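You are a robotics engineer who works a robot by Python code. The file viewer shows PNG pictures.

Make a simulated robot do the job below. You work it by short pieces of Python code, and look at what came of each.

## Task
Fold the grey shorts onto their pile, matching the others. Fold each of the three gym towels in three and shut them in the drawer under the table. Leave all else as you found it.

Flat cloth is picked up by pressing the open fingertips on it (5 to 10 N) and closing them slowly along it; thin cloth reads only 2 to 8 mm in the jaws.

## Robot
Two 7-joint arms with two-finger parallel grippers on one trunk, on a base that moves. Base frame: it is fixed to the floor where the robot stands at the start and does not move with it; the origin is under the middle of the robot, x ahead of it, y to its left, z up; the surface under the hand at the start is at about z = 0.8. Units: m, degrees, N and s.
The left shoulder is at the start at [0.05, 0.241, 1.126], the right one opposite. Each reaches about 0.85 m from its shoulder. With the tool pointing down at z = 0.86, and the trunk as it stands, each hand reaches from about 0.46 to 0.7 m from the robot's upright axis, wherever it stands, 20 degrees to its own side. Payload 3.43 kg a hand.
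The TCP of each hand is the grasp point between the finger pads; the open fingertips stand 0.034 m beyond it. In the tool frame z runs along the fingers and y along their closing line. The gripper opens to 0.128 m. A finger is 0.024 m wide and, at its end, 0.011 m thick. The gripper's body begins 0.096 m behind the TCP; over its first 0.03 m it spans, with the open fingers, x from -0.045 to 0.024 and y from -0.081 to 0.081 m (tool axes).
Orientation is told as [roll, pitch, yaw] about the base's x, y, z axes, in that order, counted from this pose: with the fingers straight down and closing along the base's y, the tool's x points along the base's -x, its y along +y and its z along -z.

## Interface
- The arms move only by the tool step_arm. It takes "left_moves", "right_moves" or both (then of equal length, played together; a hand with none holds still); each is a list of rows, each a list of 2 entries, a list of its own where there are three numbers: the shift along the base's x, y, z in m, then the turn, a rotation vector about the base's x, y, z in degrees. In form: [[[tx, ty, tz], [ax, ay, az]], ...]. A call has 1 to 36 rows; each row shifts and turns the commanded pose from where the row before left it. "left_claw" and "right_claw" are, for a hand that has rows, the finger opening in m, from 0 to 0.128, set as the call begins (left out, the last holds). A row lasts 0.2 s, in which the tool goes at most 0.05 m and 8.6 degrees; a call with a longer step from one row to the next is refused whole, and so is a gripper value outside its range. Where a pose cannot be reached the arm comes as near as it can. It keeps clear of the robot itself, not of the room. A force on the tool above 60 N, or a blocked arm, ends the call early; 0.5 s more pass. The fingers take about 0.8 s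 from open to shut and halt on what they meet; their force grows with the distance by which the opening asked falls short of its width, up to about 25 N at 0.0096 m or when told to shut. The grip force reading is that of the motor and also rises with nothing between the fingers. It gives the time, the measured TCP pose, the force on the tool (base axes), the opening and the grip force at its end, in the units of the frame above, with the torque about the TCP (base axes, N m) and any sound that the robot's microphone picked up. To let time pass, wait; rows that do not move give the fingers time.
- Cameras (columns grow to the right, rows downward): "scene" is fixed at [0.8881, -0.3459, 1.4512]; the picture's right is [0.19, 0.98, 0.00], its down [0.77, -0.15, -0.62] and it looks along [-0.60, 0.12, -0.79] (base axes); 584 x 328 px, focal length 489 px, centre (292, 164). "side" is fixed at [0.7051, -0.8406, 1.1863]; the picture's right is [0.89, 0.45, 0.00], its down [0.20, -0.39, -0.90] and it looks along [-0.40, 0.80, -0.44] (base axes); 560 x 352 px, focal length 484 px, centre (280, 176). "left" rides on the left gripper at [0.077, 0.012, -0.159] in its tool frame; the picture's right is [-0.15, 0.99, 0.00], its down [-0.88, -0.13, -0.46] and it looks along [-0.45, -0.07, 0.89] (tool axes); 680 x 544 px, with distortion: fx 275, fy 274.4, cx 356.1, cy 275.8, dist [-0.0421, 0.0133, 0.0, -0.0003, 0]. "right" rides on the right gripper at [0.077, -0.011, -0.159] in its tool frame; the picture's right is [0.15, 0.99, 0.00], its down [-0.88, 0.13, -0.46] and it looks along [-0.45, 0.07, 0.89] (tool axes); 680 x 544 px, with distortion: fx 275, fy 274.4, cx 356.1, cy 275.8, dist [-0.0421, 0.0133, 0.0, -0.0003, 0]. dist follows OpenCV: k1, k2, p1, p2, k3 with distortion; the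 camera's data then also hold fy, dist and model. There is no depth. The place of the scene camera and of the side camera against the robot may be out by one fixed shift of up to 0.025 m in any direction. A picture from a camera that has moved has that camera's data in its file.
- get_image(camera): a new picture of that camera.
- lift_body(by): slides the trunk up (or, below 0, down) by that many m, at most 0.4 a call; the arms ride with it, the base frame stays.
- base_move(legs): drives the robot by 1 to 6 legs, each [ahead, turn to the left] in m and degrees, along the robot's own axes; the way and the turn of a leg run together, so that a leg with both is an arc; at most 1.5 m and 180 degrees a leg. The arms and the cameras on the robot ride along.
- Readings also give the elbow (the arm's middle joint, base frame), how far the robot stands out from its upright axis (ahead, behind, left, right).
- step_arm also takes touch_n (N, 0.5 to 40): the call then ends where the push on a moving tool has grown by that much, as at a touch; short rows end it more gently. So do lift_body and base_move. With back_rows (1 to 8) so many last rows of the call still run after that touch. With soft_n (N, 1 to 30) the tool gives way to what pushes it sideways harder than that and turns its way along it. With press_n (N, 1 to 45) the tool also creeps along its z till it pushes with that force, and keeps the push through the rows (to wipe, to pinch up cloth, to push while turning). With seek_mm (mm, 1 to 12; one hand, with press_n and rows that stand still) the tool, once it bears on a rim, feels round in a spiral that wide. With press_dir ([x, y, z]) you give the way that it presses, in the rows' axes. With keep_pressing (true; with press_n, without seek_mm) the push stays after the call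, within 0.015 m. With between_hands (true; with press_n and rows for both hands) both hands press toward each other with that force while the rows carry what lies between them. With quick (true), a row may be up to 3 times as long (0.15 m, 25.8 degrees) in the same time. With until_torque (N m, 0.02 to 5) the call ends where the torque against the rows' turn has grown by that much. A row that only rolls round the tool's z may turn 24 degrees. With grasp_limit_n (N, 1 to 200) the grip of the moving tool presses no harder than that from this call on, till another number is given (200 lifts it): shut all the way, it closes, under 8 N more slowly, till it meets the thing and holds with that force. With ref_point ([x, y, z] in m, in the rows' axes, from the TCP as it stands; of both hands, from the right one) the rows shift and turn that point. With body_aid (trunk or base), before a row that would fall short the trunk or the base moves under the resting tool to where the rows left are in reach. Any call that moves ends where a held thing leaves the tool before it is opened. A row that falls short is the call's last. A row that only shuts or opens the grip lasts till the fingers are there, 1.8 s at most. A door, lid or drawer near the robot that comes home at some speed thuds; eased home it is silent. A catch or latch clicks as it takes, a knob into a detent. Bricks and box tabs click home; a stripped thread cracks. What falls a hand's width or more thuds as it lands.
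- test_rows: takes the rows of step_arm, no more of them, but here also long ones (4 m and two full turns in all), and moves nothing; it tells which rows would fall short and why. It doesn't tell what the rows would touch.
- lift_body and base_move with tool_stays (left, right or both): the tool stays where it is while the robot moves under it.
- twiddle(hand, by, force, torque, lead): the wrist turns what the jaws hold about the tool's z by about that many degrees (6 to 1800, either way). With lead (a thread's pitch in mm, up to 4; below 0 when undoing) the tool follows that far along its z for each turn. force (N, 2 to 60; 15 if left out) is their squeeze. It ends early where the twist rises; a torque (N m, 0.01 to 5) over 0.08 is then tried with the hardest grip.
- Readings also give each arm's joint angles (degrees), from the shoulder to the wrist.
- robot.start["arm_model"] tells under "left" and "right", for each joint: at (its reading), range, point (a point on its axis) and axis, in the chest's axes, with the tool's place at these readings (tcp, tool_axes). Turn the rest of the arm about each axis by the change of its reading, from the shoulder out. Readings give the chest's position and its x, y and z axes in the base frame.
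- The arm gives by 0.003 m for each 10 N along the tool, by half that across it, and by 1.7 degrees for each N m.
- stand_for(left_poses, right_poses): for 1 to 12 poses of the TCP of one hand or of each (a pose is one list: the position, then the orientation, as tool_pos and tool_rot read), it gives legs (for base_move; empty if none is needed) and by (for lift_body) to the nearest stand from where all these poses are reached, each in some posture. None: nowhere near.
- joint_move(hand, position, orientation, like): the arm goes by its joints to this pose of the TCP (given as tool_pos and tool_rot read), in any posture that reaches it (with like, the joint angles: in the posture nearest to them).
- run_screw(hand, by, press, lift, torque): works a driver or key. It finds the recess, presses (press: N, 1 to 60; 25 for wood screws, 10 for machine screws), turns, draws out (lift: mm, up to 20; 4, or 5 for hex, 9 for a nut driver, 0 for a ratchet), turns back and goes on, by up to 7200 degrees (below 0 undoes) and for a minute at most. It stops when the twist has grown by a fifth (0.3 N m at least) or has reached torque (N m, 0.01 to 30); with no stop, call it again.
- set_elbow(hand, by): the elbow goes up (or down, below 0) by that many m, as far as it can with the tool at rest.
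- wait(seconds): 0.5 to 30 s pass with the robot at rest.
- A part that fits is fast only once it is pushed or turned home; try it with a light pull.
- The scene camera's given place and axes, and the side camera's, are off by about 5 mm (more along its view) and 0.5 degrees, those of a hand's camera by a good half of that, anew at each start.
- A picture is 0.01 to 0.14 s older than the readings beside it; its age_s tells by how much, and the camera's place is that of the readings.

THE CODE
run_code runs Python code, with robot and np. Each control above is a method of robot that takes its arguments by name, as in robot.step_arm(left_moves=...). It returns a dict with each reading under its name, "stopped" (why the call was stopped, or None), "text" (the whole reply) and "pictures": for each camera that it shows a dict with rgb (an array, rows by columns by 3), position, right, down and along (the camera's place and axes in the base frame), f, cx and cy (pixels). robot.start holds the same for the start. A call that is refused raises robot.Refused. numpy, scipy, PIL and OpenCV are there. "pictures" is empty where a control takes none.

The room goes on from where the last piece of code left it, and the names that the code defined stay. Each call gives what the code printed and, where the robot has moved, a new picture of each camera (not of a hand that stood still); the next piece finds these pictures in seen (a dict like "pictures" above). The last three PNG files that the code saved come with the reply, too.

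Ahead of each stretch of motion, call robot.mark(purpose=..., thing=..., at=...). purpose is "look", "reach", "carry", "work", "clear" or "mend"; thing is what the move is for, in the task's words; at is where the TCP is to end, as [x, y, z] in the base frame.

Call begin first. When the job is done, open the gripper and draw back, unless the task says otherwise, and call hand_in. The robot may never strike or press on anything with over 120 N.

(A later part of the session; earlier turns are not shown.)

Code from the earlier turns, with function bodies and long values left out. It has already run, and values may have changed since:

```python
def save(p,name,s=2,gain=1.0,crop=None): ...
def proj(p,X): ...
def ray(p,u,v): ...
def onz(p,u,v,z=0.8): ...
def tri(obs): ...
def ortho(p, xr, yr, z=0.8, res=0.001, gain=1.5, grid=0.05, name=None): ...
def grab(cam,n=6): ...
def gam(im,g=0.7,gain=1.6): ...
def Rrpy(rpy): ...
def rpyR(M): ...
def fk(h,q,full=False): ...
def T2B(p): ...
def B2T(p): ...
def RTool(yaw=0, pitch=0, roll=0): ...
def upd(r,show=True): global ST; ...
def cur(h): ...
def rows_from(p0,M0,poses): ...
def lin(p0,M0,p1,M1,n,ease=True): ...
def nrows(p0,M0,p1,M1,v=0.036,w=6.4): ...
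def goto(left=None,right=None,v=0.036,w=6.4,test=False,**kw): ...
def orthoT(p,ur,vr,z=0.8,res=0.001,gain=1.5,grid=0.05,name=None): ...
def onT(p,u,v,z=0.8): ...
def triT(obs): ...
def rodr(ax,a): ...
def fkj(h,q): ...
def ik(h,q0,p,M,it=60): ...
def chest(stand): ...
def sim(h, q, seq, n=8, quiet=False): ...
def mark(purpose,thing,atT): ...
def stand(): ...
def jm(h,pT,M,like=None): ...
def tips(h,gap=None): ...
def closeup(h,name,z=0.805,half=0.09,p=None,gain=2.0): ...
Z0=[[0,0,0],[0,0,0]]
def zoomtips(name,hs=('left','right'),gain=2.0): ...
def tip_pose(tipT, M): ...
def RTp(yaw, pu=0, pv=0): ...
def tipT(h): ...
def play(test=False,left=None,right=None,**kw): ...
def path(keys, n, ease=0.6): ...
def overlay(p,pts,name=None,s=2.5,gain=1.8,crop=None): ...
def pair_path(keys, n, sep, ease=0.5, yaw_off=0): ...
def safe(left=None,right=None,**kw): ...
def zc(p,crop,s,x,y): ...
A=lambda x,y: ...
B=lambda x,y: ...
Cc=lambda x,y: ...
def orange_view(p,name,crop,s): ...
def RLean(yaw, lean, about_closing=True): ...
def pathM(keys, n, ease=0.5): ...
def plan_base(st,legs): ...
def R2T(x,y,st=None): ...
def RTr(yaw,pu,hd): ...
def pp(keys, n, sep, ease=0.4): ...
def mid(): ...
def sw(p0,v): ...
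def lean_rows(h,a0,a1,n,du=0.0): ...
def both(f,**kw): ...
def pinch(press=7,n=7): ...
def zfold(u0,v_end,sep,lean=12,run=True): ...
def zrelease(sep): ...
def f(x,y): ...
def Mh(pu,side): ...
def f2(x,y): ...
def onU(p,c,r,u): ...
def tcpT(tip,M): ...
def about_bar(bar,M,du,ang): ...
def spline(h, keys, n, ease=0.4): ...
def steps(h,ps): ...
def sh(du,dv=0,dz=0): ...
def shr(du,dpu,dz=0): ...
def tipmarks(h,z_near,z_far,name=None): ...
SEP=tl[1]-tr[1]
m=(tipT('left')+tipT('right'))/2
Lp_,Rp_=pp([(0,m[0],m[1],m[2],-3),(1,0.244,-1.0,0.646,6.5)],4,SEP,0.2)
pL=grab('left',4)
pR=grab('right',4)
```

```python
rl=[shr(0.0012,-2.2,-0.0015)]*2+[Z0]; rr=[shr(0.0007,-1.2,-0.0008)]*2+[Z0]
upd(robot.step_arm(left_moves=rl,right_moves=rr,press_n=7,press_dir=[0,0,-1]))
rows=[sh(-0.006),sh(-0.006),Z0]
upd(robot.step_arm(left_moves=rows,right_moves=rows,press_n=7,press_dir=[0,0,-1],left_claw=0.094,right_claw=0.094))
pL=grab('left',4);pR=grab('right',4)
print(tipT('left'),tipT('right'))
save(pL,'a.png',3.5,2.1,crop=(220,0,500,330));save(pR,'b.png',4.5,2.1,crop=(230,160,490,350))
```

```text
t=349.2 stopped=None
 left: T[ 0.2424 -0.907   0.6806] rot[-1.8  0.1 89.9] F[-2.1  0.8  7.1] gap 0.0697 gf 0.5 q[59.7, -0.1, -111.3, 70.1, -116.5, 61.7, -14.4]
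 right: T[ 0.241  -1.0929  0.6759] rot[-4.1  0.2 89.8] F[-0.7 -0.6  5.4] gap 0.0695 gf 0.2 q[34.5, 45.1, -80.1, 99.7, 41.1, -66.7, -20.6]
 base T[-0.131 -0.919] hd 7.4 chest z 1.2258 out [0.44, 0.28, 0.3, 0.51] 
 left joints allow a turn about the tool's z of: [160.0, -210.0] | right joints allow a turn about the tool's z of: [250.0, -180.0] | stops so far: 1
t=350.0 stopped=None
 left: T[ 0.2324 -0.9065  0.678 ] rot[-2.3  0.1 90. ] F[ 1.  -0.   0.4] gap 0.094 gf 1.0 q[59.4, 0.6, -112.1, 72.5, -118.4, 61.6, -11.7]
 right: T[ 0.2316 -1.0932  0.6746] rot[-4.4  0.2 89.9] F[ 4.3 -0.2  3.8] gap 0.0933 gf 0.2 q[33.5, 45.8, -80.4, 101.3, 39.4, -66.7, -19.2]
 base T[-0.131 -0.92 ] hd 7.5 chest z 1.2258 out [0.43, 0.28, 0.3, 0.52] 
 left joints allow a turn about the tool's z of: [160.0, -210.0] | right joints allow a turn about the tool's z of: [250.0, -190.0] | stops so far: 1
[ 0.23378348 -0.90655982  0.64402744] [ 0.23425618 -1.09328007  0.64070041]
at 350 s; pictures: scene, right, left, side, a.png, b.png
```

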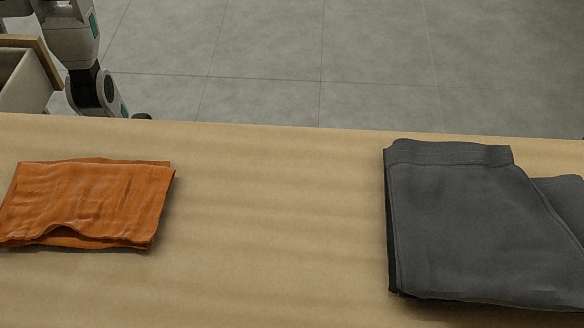

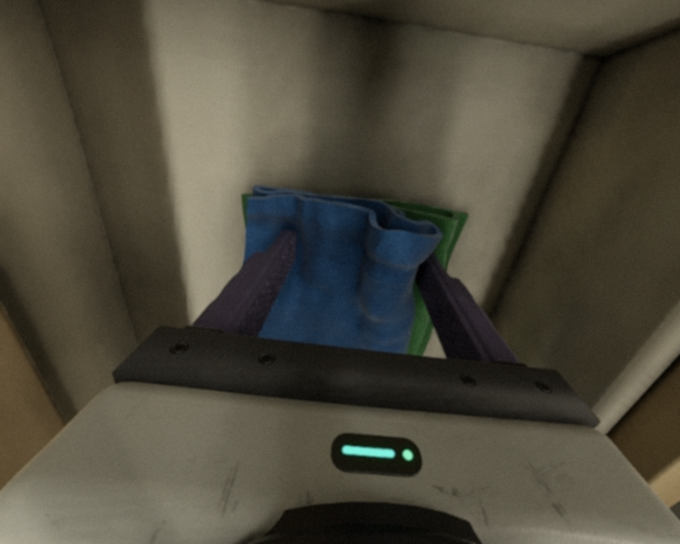

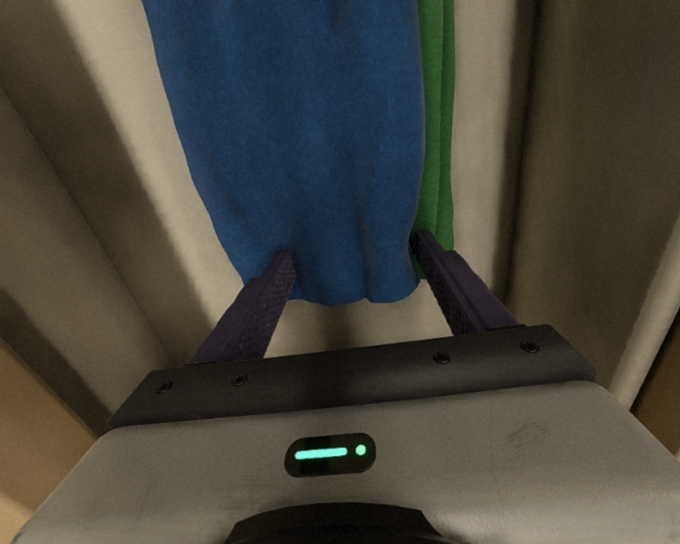

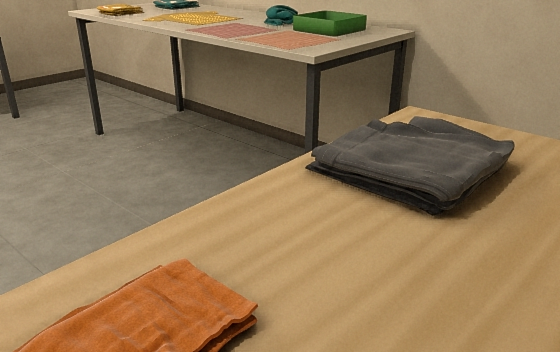

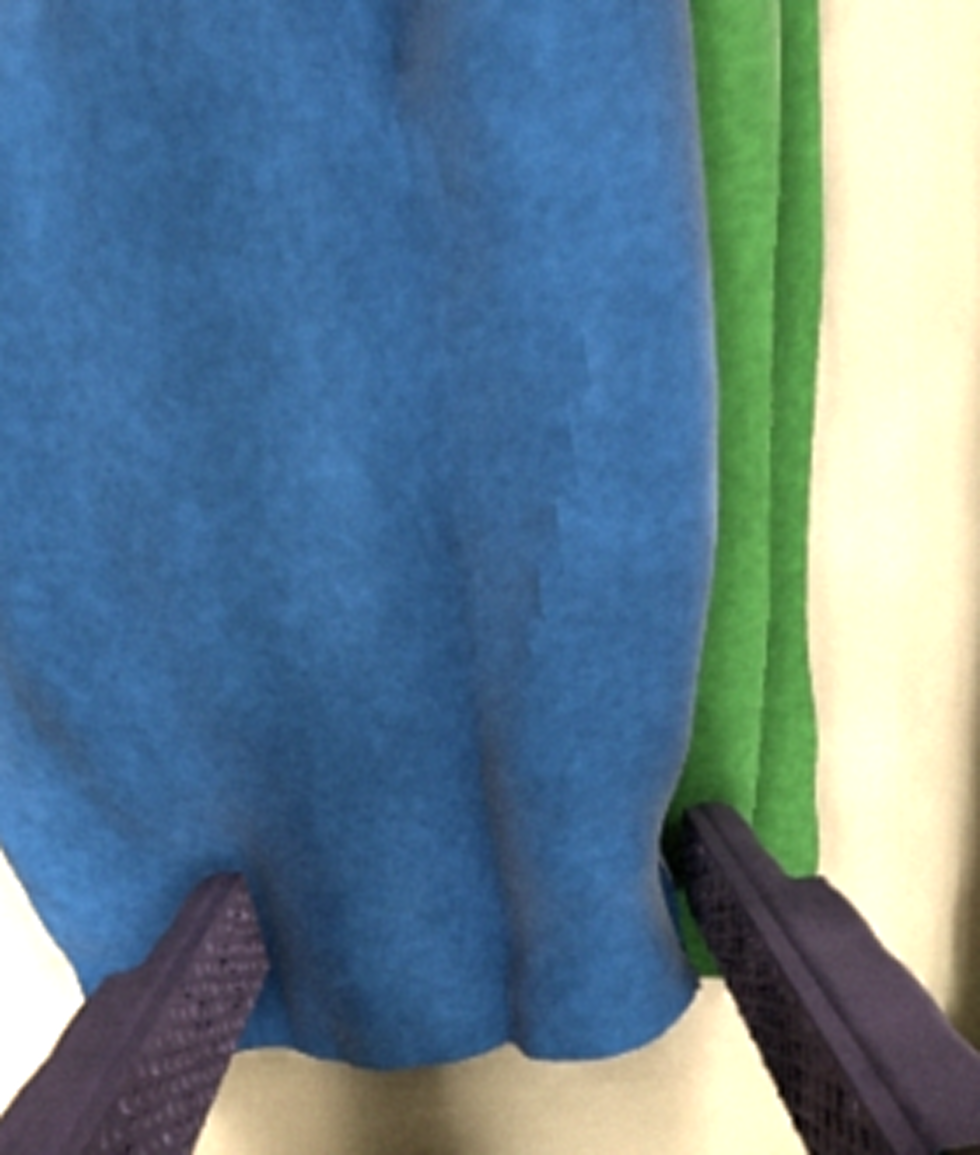

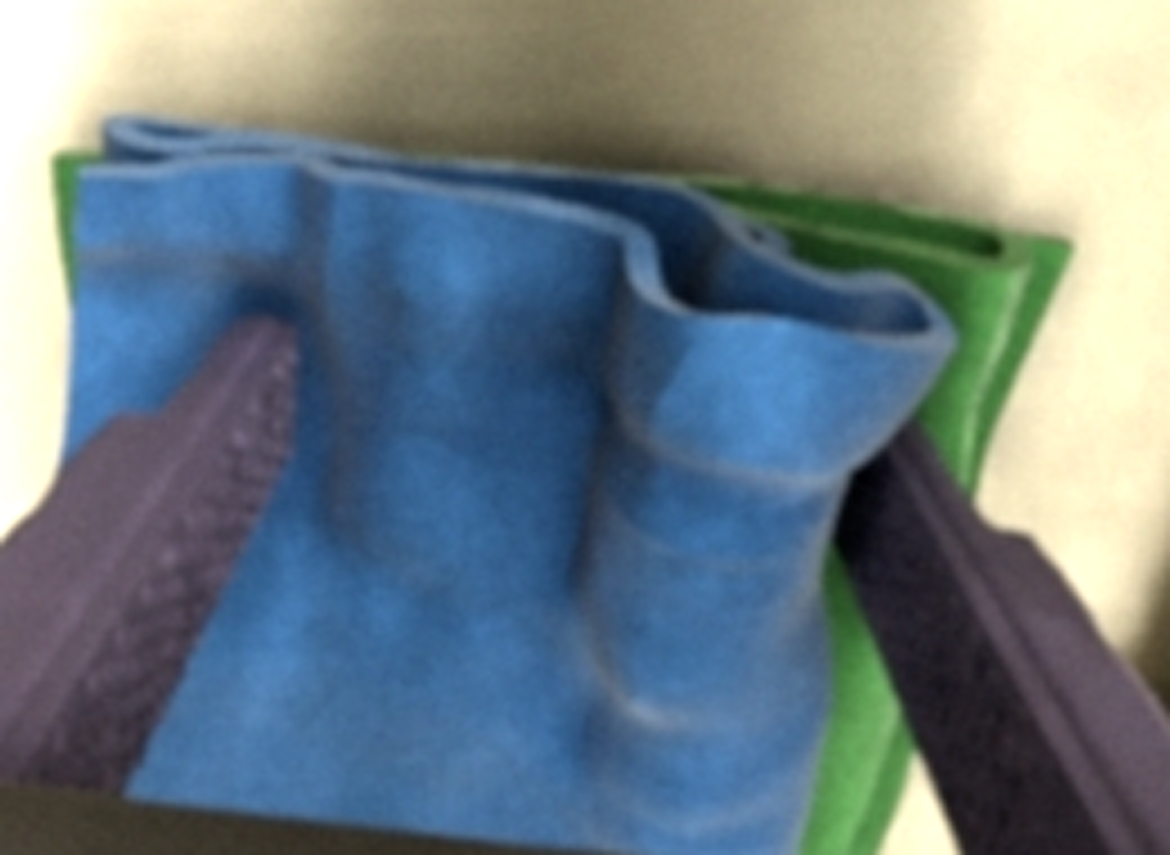

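```python
tl,tr=tipT('left'),tipT('right')
Lp_=spline('left',[(1,[tl[0]-0.002,tl[1],0.678],RTp(90,0,0))],3); Rp_=spline('right',[(1,[tr[0]-0.002,tr[1],0.678],RTp(90,0,0))],3)
r=safe(left=Lp_,right=Rp_)
Lp_=spline('left',[(1,[0.235,-0.912,0.677],RTp(90,-2,0))],3); Rp_=spline('right',[(1,[0.234,-1.088,0.677],RTp(90,-2,0))],3)
r=safe(left=Lp_,right=Rp_,left_claw=0.062,right_claw=0.062)
pL=grab('left',4);pR=grab('right',4); L47,R47=pL,pR
print(tipT('left'),tipT('right'))
save(pL,'a.png',3.5,2.1,crop=(220,0,500,330));save(pR,'b.png',4.5,2.1,crop=(230,160,490,350))
```

```text
t=351.1 stopped=None
 left: T[ 0.2299 -0.9067  0.7105] rot[ 0.1 -0.2 89.9] F[-1.5  0.1 -1. ] gap 0.0939 gf 0.0 q[62.7, 2.0, -109.9, 77.2, -114.3, 65.9, -12.2]
 right: T[ 0.2295 -1.0935  0.7101] rot[ 0.6 -0.5 90.4] F[ 1.   0.3 -2.1] gap 0.0937 gf 0.0 q[36.9, 47.9, -78.3, 105.0, 48.9, -72.0, -23.1]
 base T[-0.131 -0.919] hd 7.4 chest z 1.2258 out [0.43, 0.28, 0.3, 0.52] 
 left joints allow a turn about the tool's z of: [160.0, -210.0] | right joints allow a turn about the tool's z of: [250.0, -160.0] | stops so far: 1
t=352.1 stopped=None
 left: T[ 0.2367 -0.9124  0.7109] rot[ 2.5 -0.1 89.9] F[-2.2  0.8 -0.6] gap 0.0695 gf 0.1 q[62.4, 0.2, -108.5, 72.5, -110.5, 66.6, -16.7]
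 right: T[ 0.2357 -1.0876  0.7115] rot[ 1.9  0.  90. ] F[ 0.3 -0.4 -0.9] gap 0.073 gf 0.2 q[38.1, 46.0, -77.9, 102.8, 50.8, -73.8, -23.7]
 base T[-0.131 -0.919] hd 7.4 chest z 1.2258 out [0.44, 0.28, 0.3, 0.52] 
 left joints allow a turn about the tool's z of: [160.0, -210.0] | right joints allow a turn about the tool's z of: [250.0, -160.0] | stops so far: 1
[ 0.23518277 -0.91234987  0.67693241] [ 0.23452487 -1.08754949  0.67751869]
at 352 s; pictures: scene, right, left, side, a.png, b.png
```

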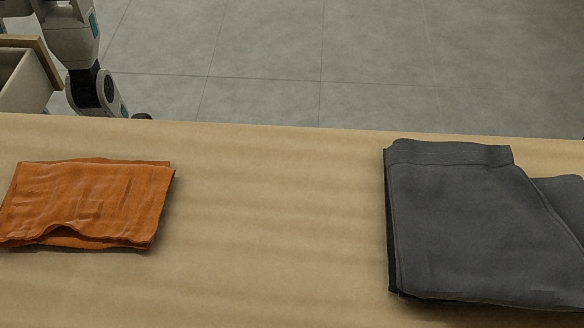

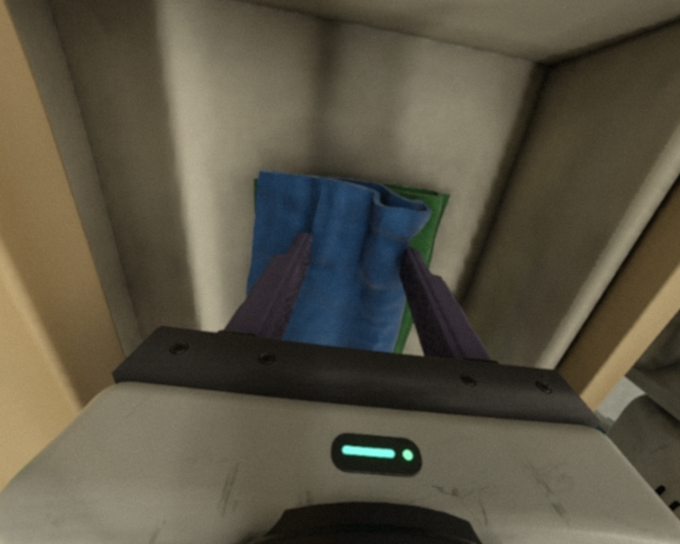

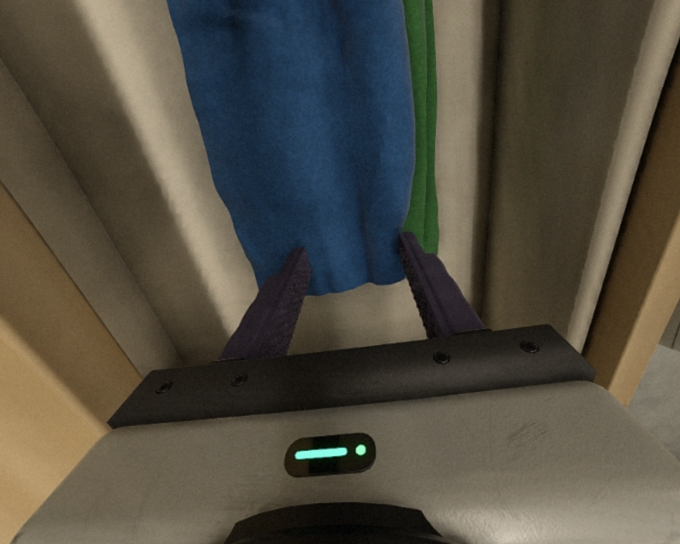

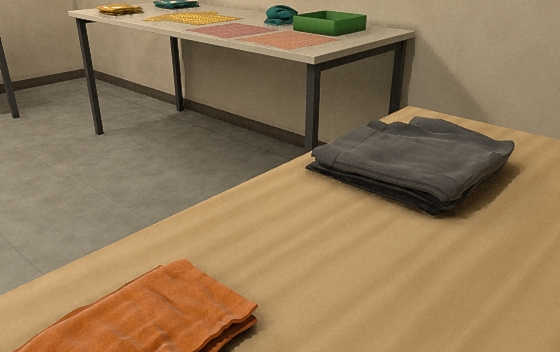

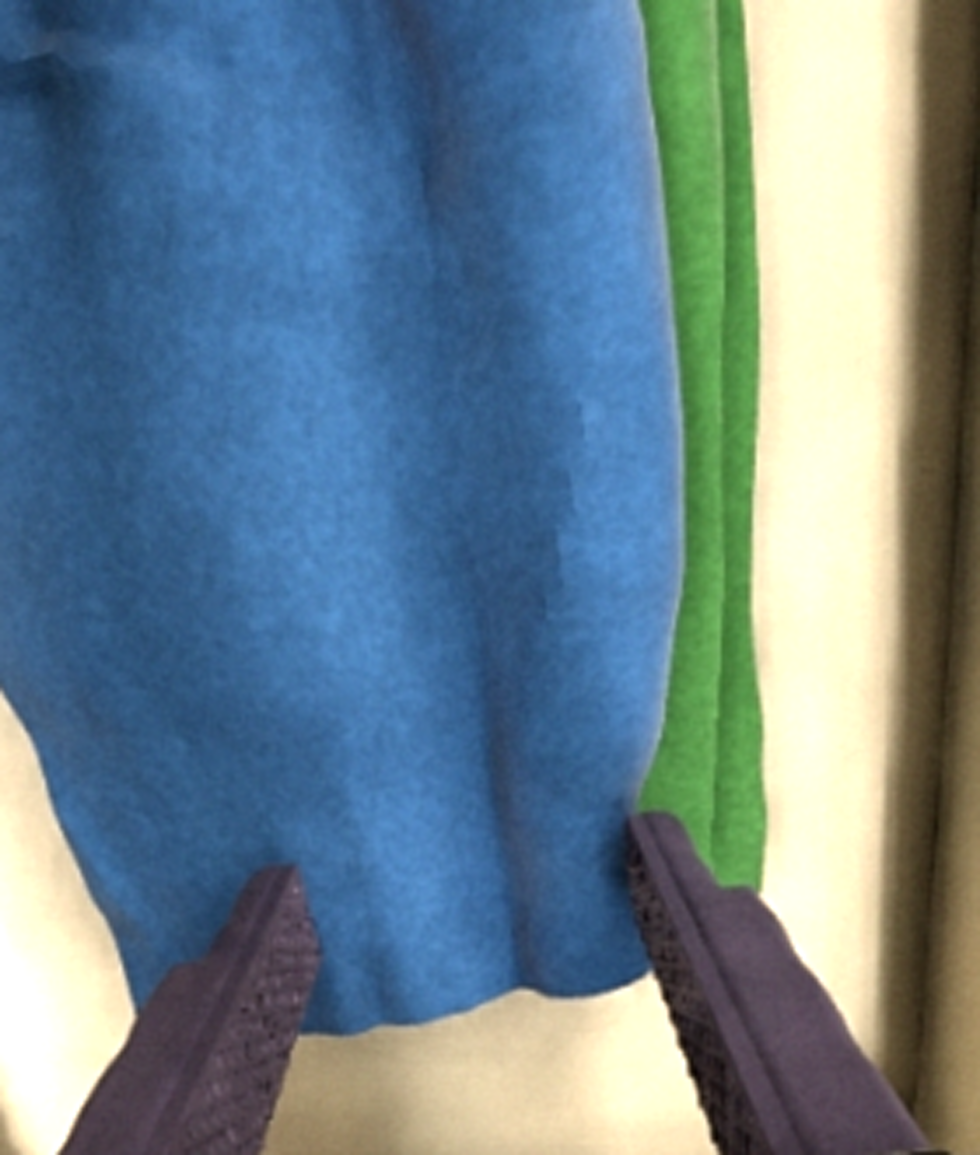

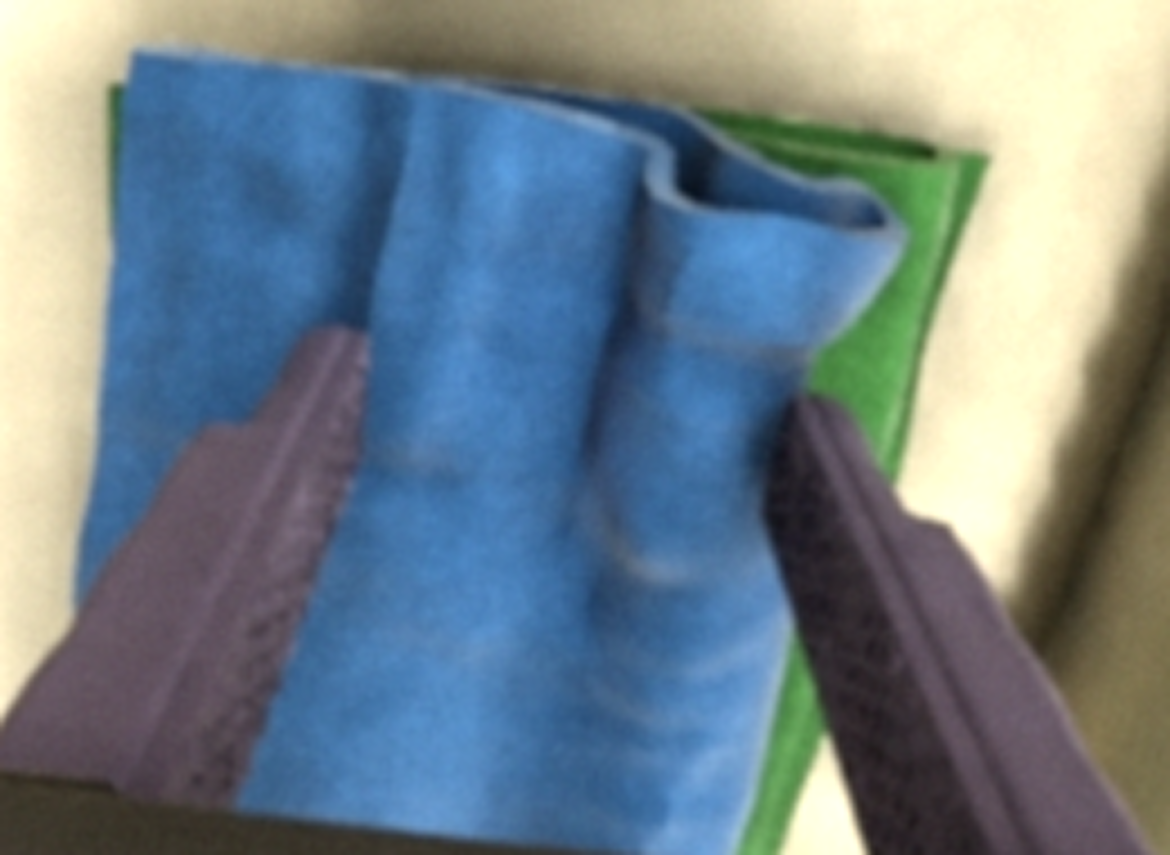

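```python
r=robot.get_image(camera='left'); print(r['left_finger_gap'] if 'left_finger_gap' in r else list(r.keys()), r.get('right_finger_gap'))
pL=grab('left',5);pR=grab('right',5)
orthoT(pL,(0.12,0.35),(-1.1,-0.84),0.655,0.0004,2.1,0.02,'a.png')
orthoT(pR,(0.12,0.35),(-1.16,-0.96),0.655,0.0004,2.1,0.02,'b.png')
```

```text
['stopped', 'text', 'taken', 'pictures'] None
at 352 s; pictures: a.png, b.png
```

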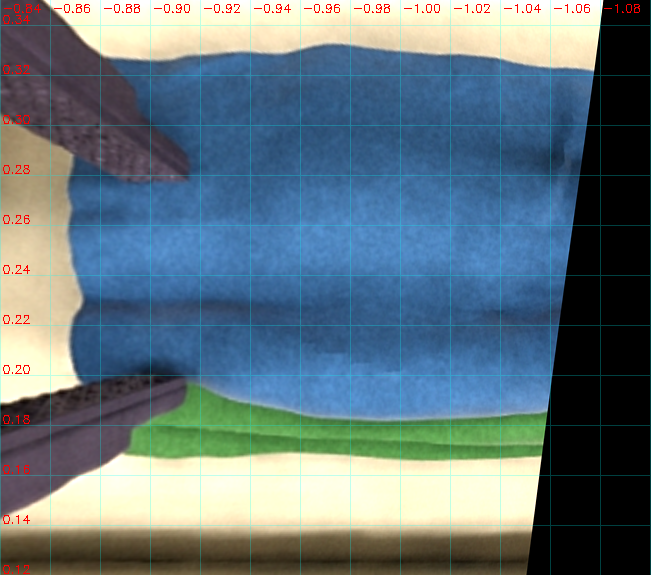

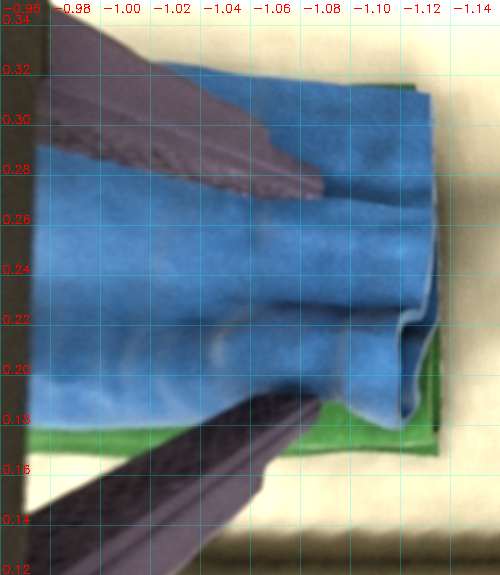

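```python
Mv=RTp(90,-3,0)
Lp_=spline('left',[(0.35,[0.244,-0.912,0.674],Mv),(1,[0.253,-0.912,0.652],Mv)],5,0.2); Rp_=spline('right',[(0.35,[0.242,-1.088,0.674],Mv),(1,[0.251,-1.088,0.652],Mv)],5,0.2)
r=safe(left=Lp_,right=Rp_,left_claw=0.07,right_claw=0.07)
upd(robot.step_arm(left_moves=[Z0]*6,right_moves=[Z0]*6,press_n=6.5,press_dir=[0,0,-1]))
pL=grab('left',4);pR=grab('right',4)
print(tipT('left'),tipT('right'))
save(pL,'a.png',3.5,2.1,crop=(220,0,500,330));save(pR,'b.png',4.5,2.1,crop=(230,160,490,350))
```

```text
t=353.7 stopped=None
 left: T[ 0.2541 -0.9119  0.6868] rot[ 2.7  0.  90.4] F[-1.8  1.1  3.2] gap 0.0699 gf 0.3 q[59.7, -2.8, -108.3, 62.6, -109.1, 64.2, -22.7]
 right: T[ 0.2524 -1.088   0.6864] rot[ 3.2  0.1 89.9] F[-0.1 -0.2  4.6] gap 0.0701 gf 0.1 q[38.1, 42.4, -77.9, 94.0, 52.6, -71.3, -28.5]
 base T[-0.131 -0.919] hd 7.4 chest z 1.2259 out [0.46, 0.28, 0.29, 0.5] 
 left joints allow a turn about the tool's z of: [150.0, -220.0] | right joints allow a turn about the tool's z of: [250.0, -150.0] | stops so far: 1
t=355.2 stopped=None
 left: T[ 0.2542 -0.9126  0.684 ] rot[ 2.7  0.  90.5] F[-0.8  0.9  5.9] gap 0.0699 gf 0.1 q[59.3, -3.1, -108.3, 61.8, -109.1, 63.9, -23.0]
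 right: T[ 0.2521 -1.0879  0.6849] rot[ 3.1  0.1 89.9] F[ 0.2 -0.4  5.6] gap 0.0701 gf 0.2 q[38.0, 42.3, -77.9, 93.8, 52.5, -71.1, -28.6]
 base T[-0.131 -0.919] hd 7.5 chest z 1.2259 out [0.46, 0.28, 0.3, 0.5] 
 left joints allow a turn about the tool's z of: [150.0, -220.0] | right joints allow a turn about the tool's z of: [250.0, -150.0] | stops so far: 1
[ 0.25257838 -0.91256822  0.65003774] [ 0.25023842 -1.08793116  0.6509498 ]
at 357 s; pictures: scene, right, left, side, a.png, b.png
```

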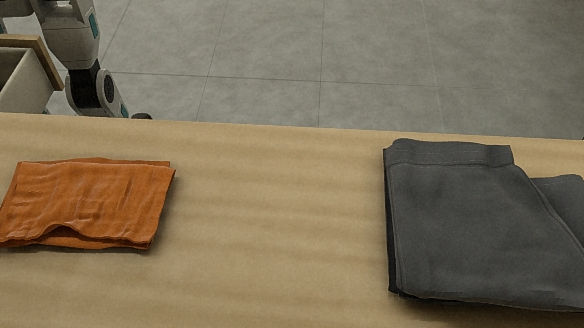

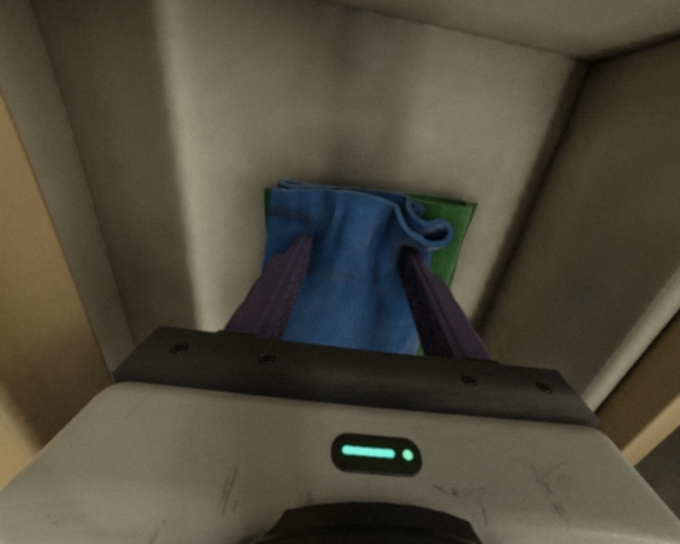

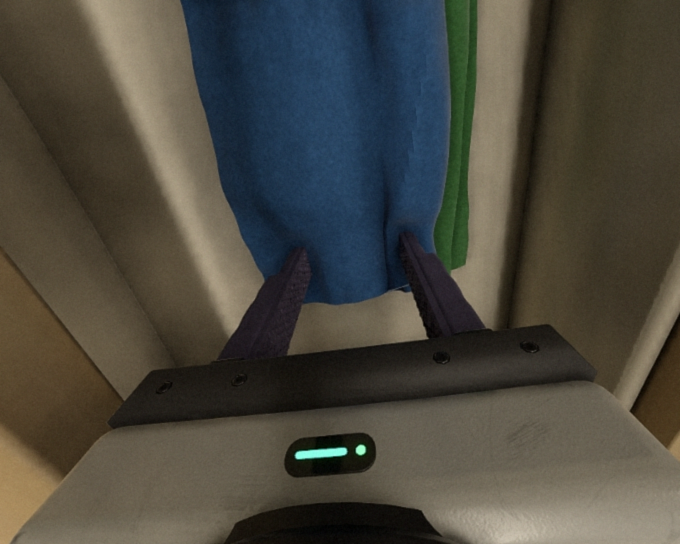

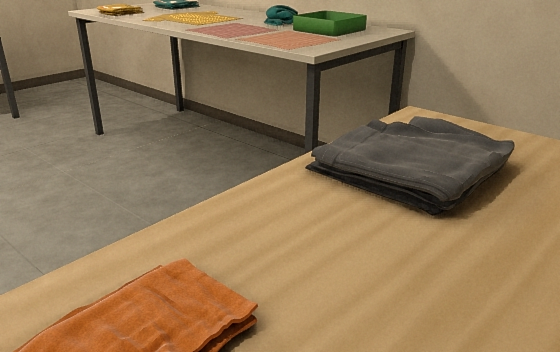

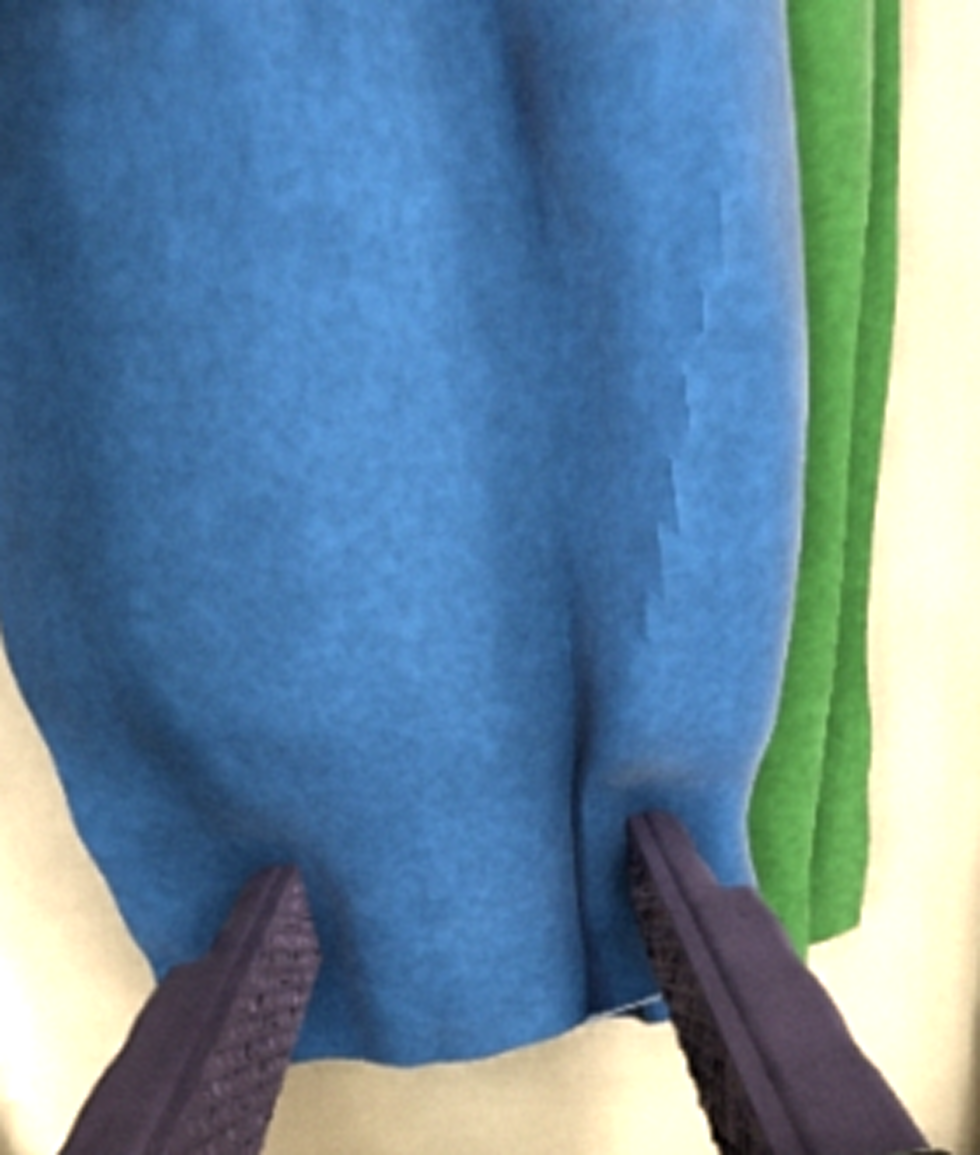

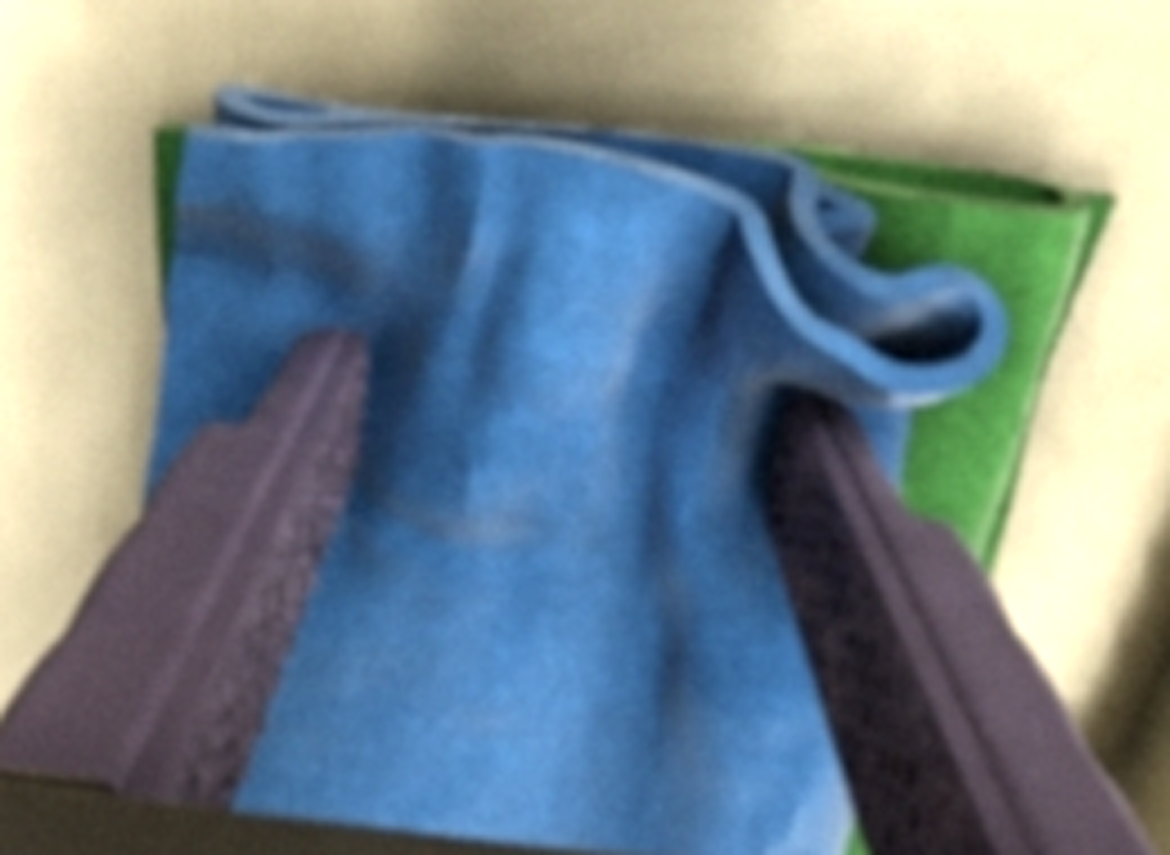

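```python
rows=[shr(0.0008,-1.3,-0.001)]*2
upd(robot.step_arm(left_moves=rows,right_moves=rows,press_n=7,press_dir=[0,0,-1]),show=False)
for g in (0.082,0.094):
    rows=[sh(-0.004),sh(-0.002),Z0]
    upd(robot.step_arm(left_moves=rows,right_moves=rows,press_n=7,press_dir=[0,0,-1],left_claw=g,right_claw=g))
pL=grab('left',4);pR=grab('right',4)
print(tipT('left'),tipT('right'))
save(pL,'a.png',3.5,2.1,crop=(220,0,500,330));save(pR,'b.png',4.5,2.1,crop=(230,160,490,350))
```

```text
t=362.5 stopped=None
 left: T[ 0.2514 -0.9125  0.6822] rot[ 4.9  0.4 90.3] F[ 1.9 -0.1  5.9] gap 0.0819 gf 0.1 q[58.8, -3.4, -107.5, 59.8, -106.8, 64.6, -26.0]
 right: T[ 0.2491 -1.0877  0.683 ] rot[ 5.5  0.1 89.9] F[1.  0.5 3.7] gap 0.0821 gf 0.1 q[38.3, 41.5, -77.7, 92.1, 55.0, -72.0, -30.3]
 base T[-0.131 -0.92 ] hd 7.4 chest z 1.2258 out [0.46, 0.28, 0.3, 0.5] 
 left joints allow a turn about the tool's z of: [140.0, -220.0] | right joints allow a turn about the tool's z of: [250.0, -150.0] | stops so far: 1
t=363.3 stopped=None
 left: T[ 0.246  -0.9128  0.6816] rot[ 4.9  0.5 90.3] F[1.8 1.6 5.6] gap 0.0939 gf 0.0 q[58.7, -2.9, -107.8, 61.3, -107.3, 64.4, -24.8]
 right: T[ 0.2436 -1.0877  0.6817] rot[ 5.  0. 90.] F[1.7 1.2 4.6] gap 0.0939 gf 0.1 q[37.6, 42.1, -77.9, 93.3, 54.0, -71.5, -29.4]
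 base T[-0.131 -0.919] hd 7.5 chest z 1.2258 out [0.46, 0.28, 0.29, 0.5] 
 left joints allow a turn about the tool's z of: [140.0, -220.0] | right joints allow a turn about the tool's z of: [250.0, -150.0] | stops so far: 1
[ 0.24305707 -0.91306502  0.64772555] [ 0.24059855 -1.08773935  0.64782938]
at 363 s; pictures: scene, right, left, side, a.png, b.png
```

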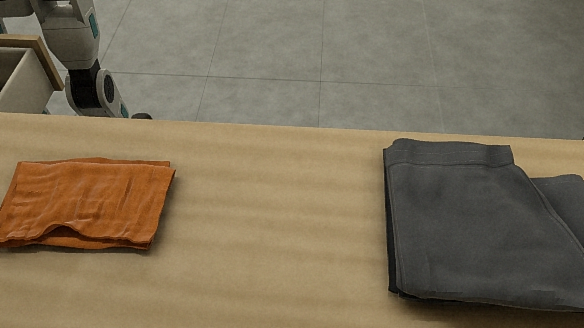

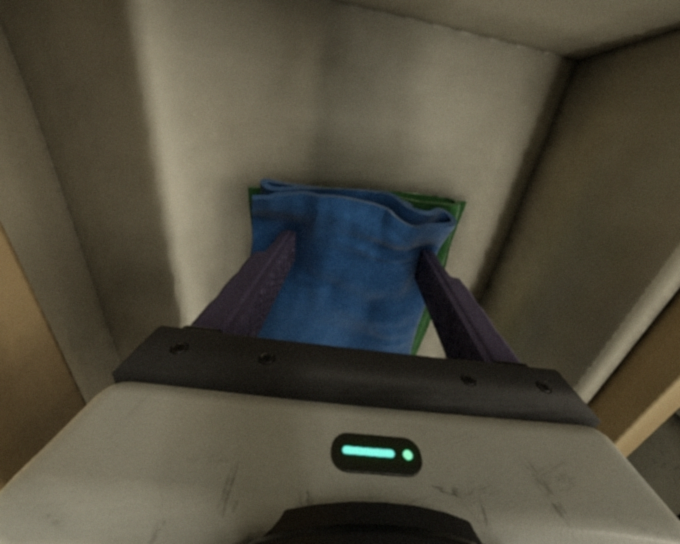

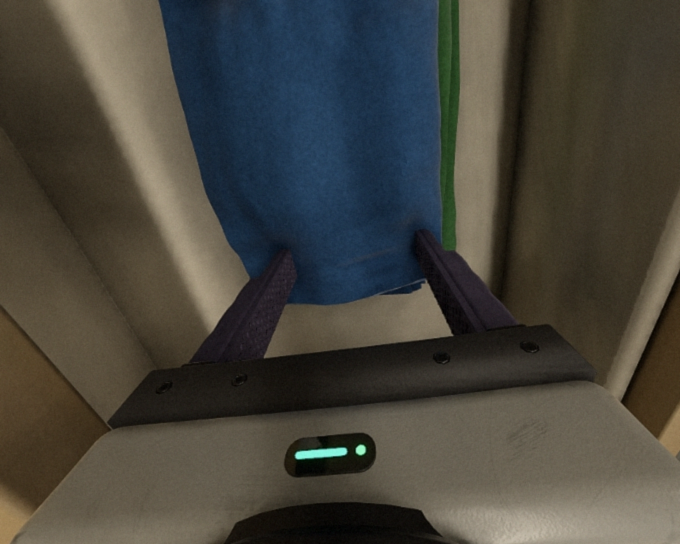

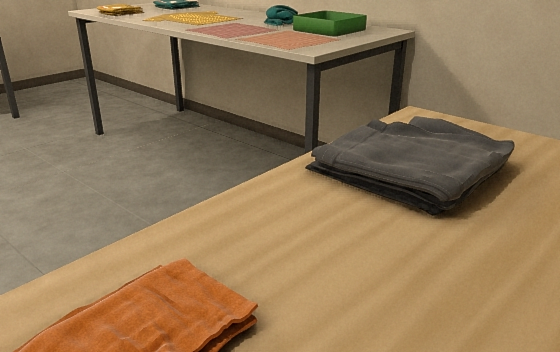

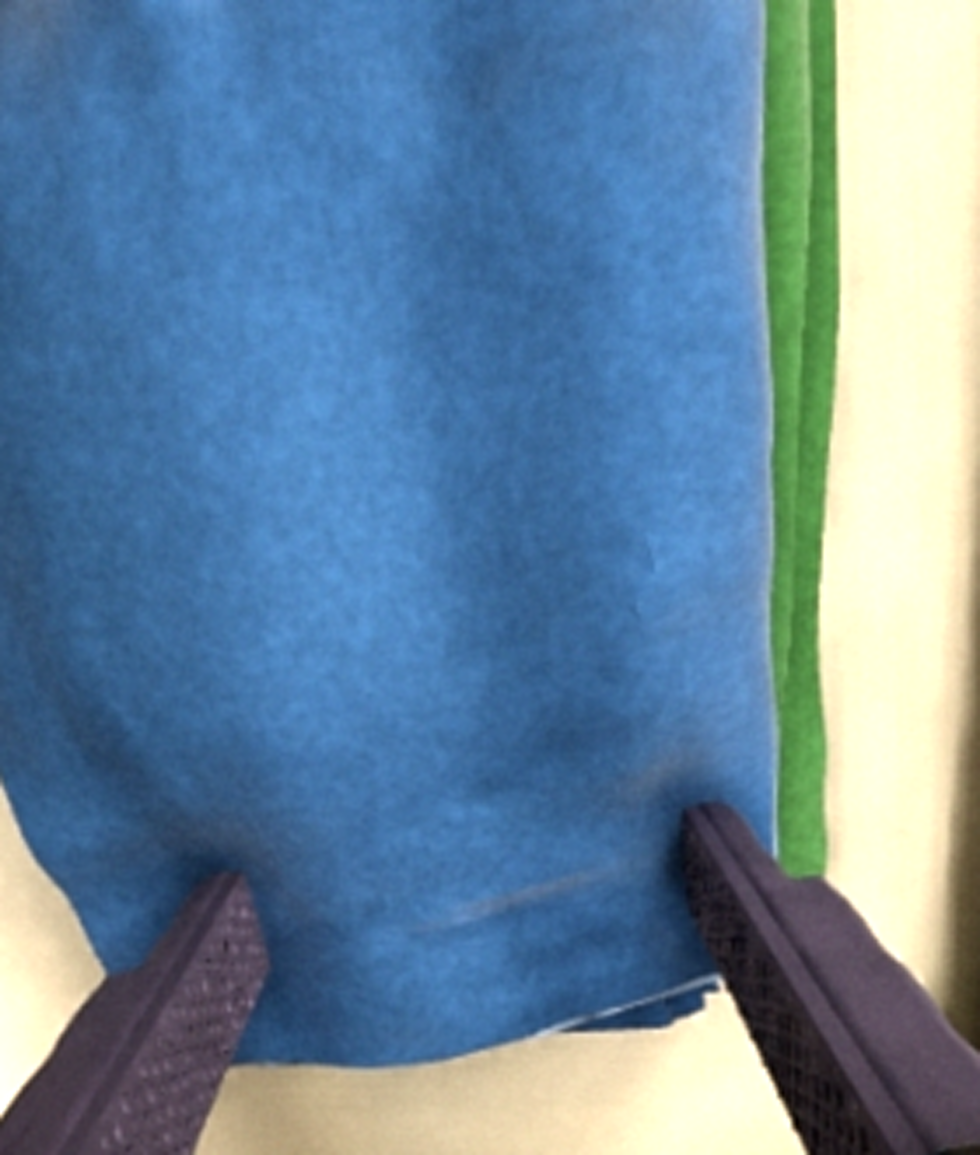

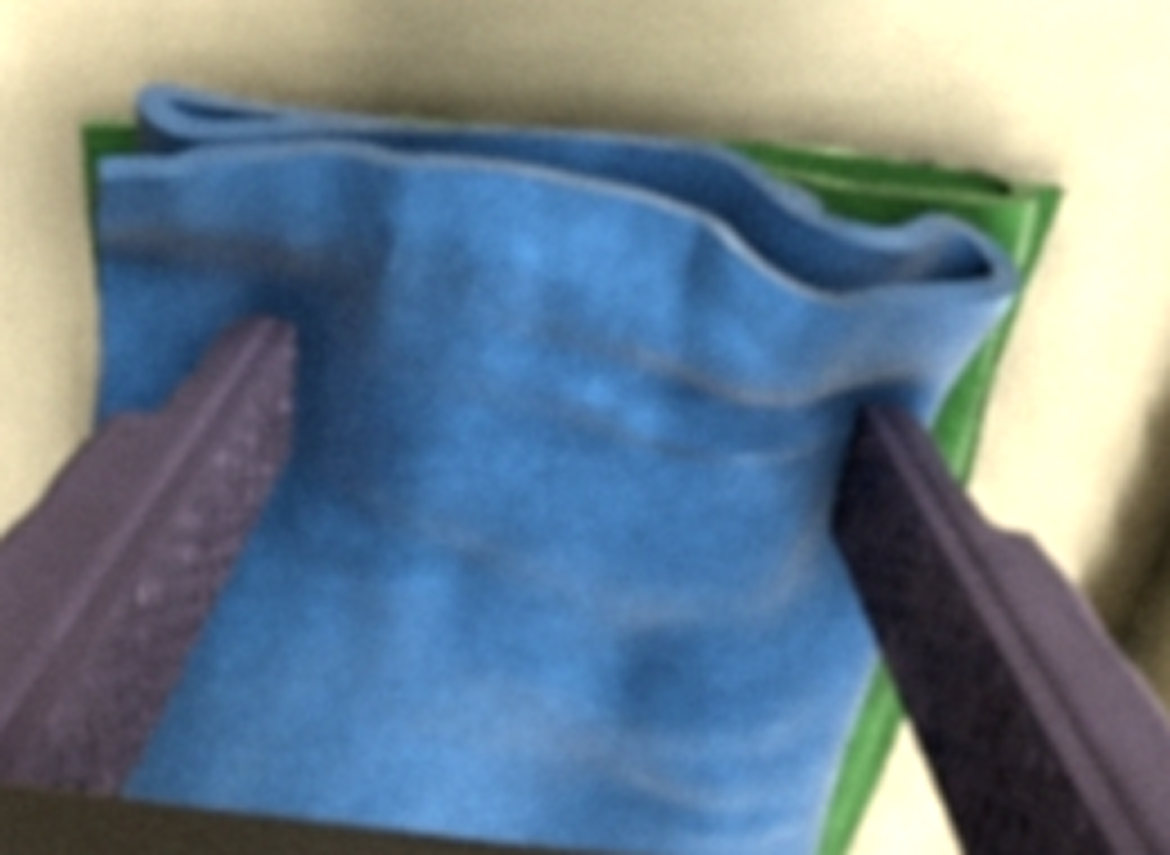

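```python
rows=[shr(-0.0015,2.5,-0.002)]*2+[Z0]*4
upd(robot.step_arm(left_moves=rows,right_moves=rows,press_n=8,press_dir=[0,0,-1]))
print(tipT('left'),tipT('right'))
pL=grab('left',4);pR=grab('right',4)
save(pR,'c.png',4.5,2.1,crop=(230,160,490,350))
rows=[sh(-0.004),sh(-0.002),Z0,Z0]
upd(robot.step_arm(left_moves=rows,right_moves=rows,press_n=8,press_dir=[0,0,-1],left_claw=0.106,right_claw=0.106))
pL=grab('left',4);pR=grab('right',4)
print(tipT('left'),tipT('right'))
save(pL,'a.png',3.5,2.1,crop=(220,0,500,330));save(pR,'b.png',4.5,2.1,crop=(230,160,490,350))
```

```text
t=364.7 stopped=None
 left: T[ 0.2419 -0.9131  0.6802] rot[ 0.7  0.3 90.3] F[-0.9  0.3  8.1] gap 0.0937 gf 0.0 q[59.2, -1.6, -110.1, 66.7, -113.0, 62.5, -17.8]
 right: T[ 0.2404 -1.0878  0.6789] rot[ 0.6  0.  90.1] F[2.3 0.7 8.3] gap 0.0937 gf 0.1 q[35.8, 43.5, -78.7, 96.9, 47.7, -69.3, -25.1]
 base T[-0.131 -0.919] hd 7.4 chest z 1.2258 out [0.44, 0.28, 0.3, 0.51] 
 left joints allow a turn about the tool's z of: [160.0, -210.0] | right joints allow a turn about the tool's z of: [250.0, -160.0] | stops so far: 1
[ 0.24149896 -0.9132783   0.646203  ] [ 0.24000429 -1.08775798  0.64490186]
t=365.7 stopped=None
 left: T[ 0.2363 -0.9127  0.6781] rot[-0.   0.4 90.3] F[0.3 0.4 7.7] gap 0.1049 gf 0.0 q[59.0, -1.0, -110.8, 68.5, -114.6, 62.0, -15.7]
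 right: T[ 0.2349 -1.0879  0.6782] rot[ 0.3 -0.1 90.1] F[2.6 0.6 6.4] gap 0.1055 gf 0.0 q[35.1, 44.0, -78.9, 98.1, 46.6, -69.0, -24.2]
 base T[-0.131 -0.919] hd 7.4 chest z 1.2259 out [0.44, 0.28, 0.3, 0.51] 
 left joints allow a turn about the tool's z of: [160.0, -210.0] | right joints allow a turn about the tool's z of: [250.0, -180.0] | stops so far: 1
[ 0.23633091 -0.91294545  0.64410083] [ 0.23472593 -1.08779164  0.64420052]
at 366 s; pictures: scene, right, left, side, c.png, a.png, b.png
```

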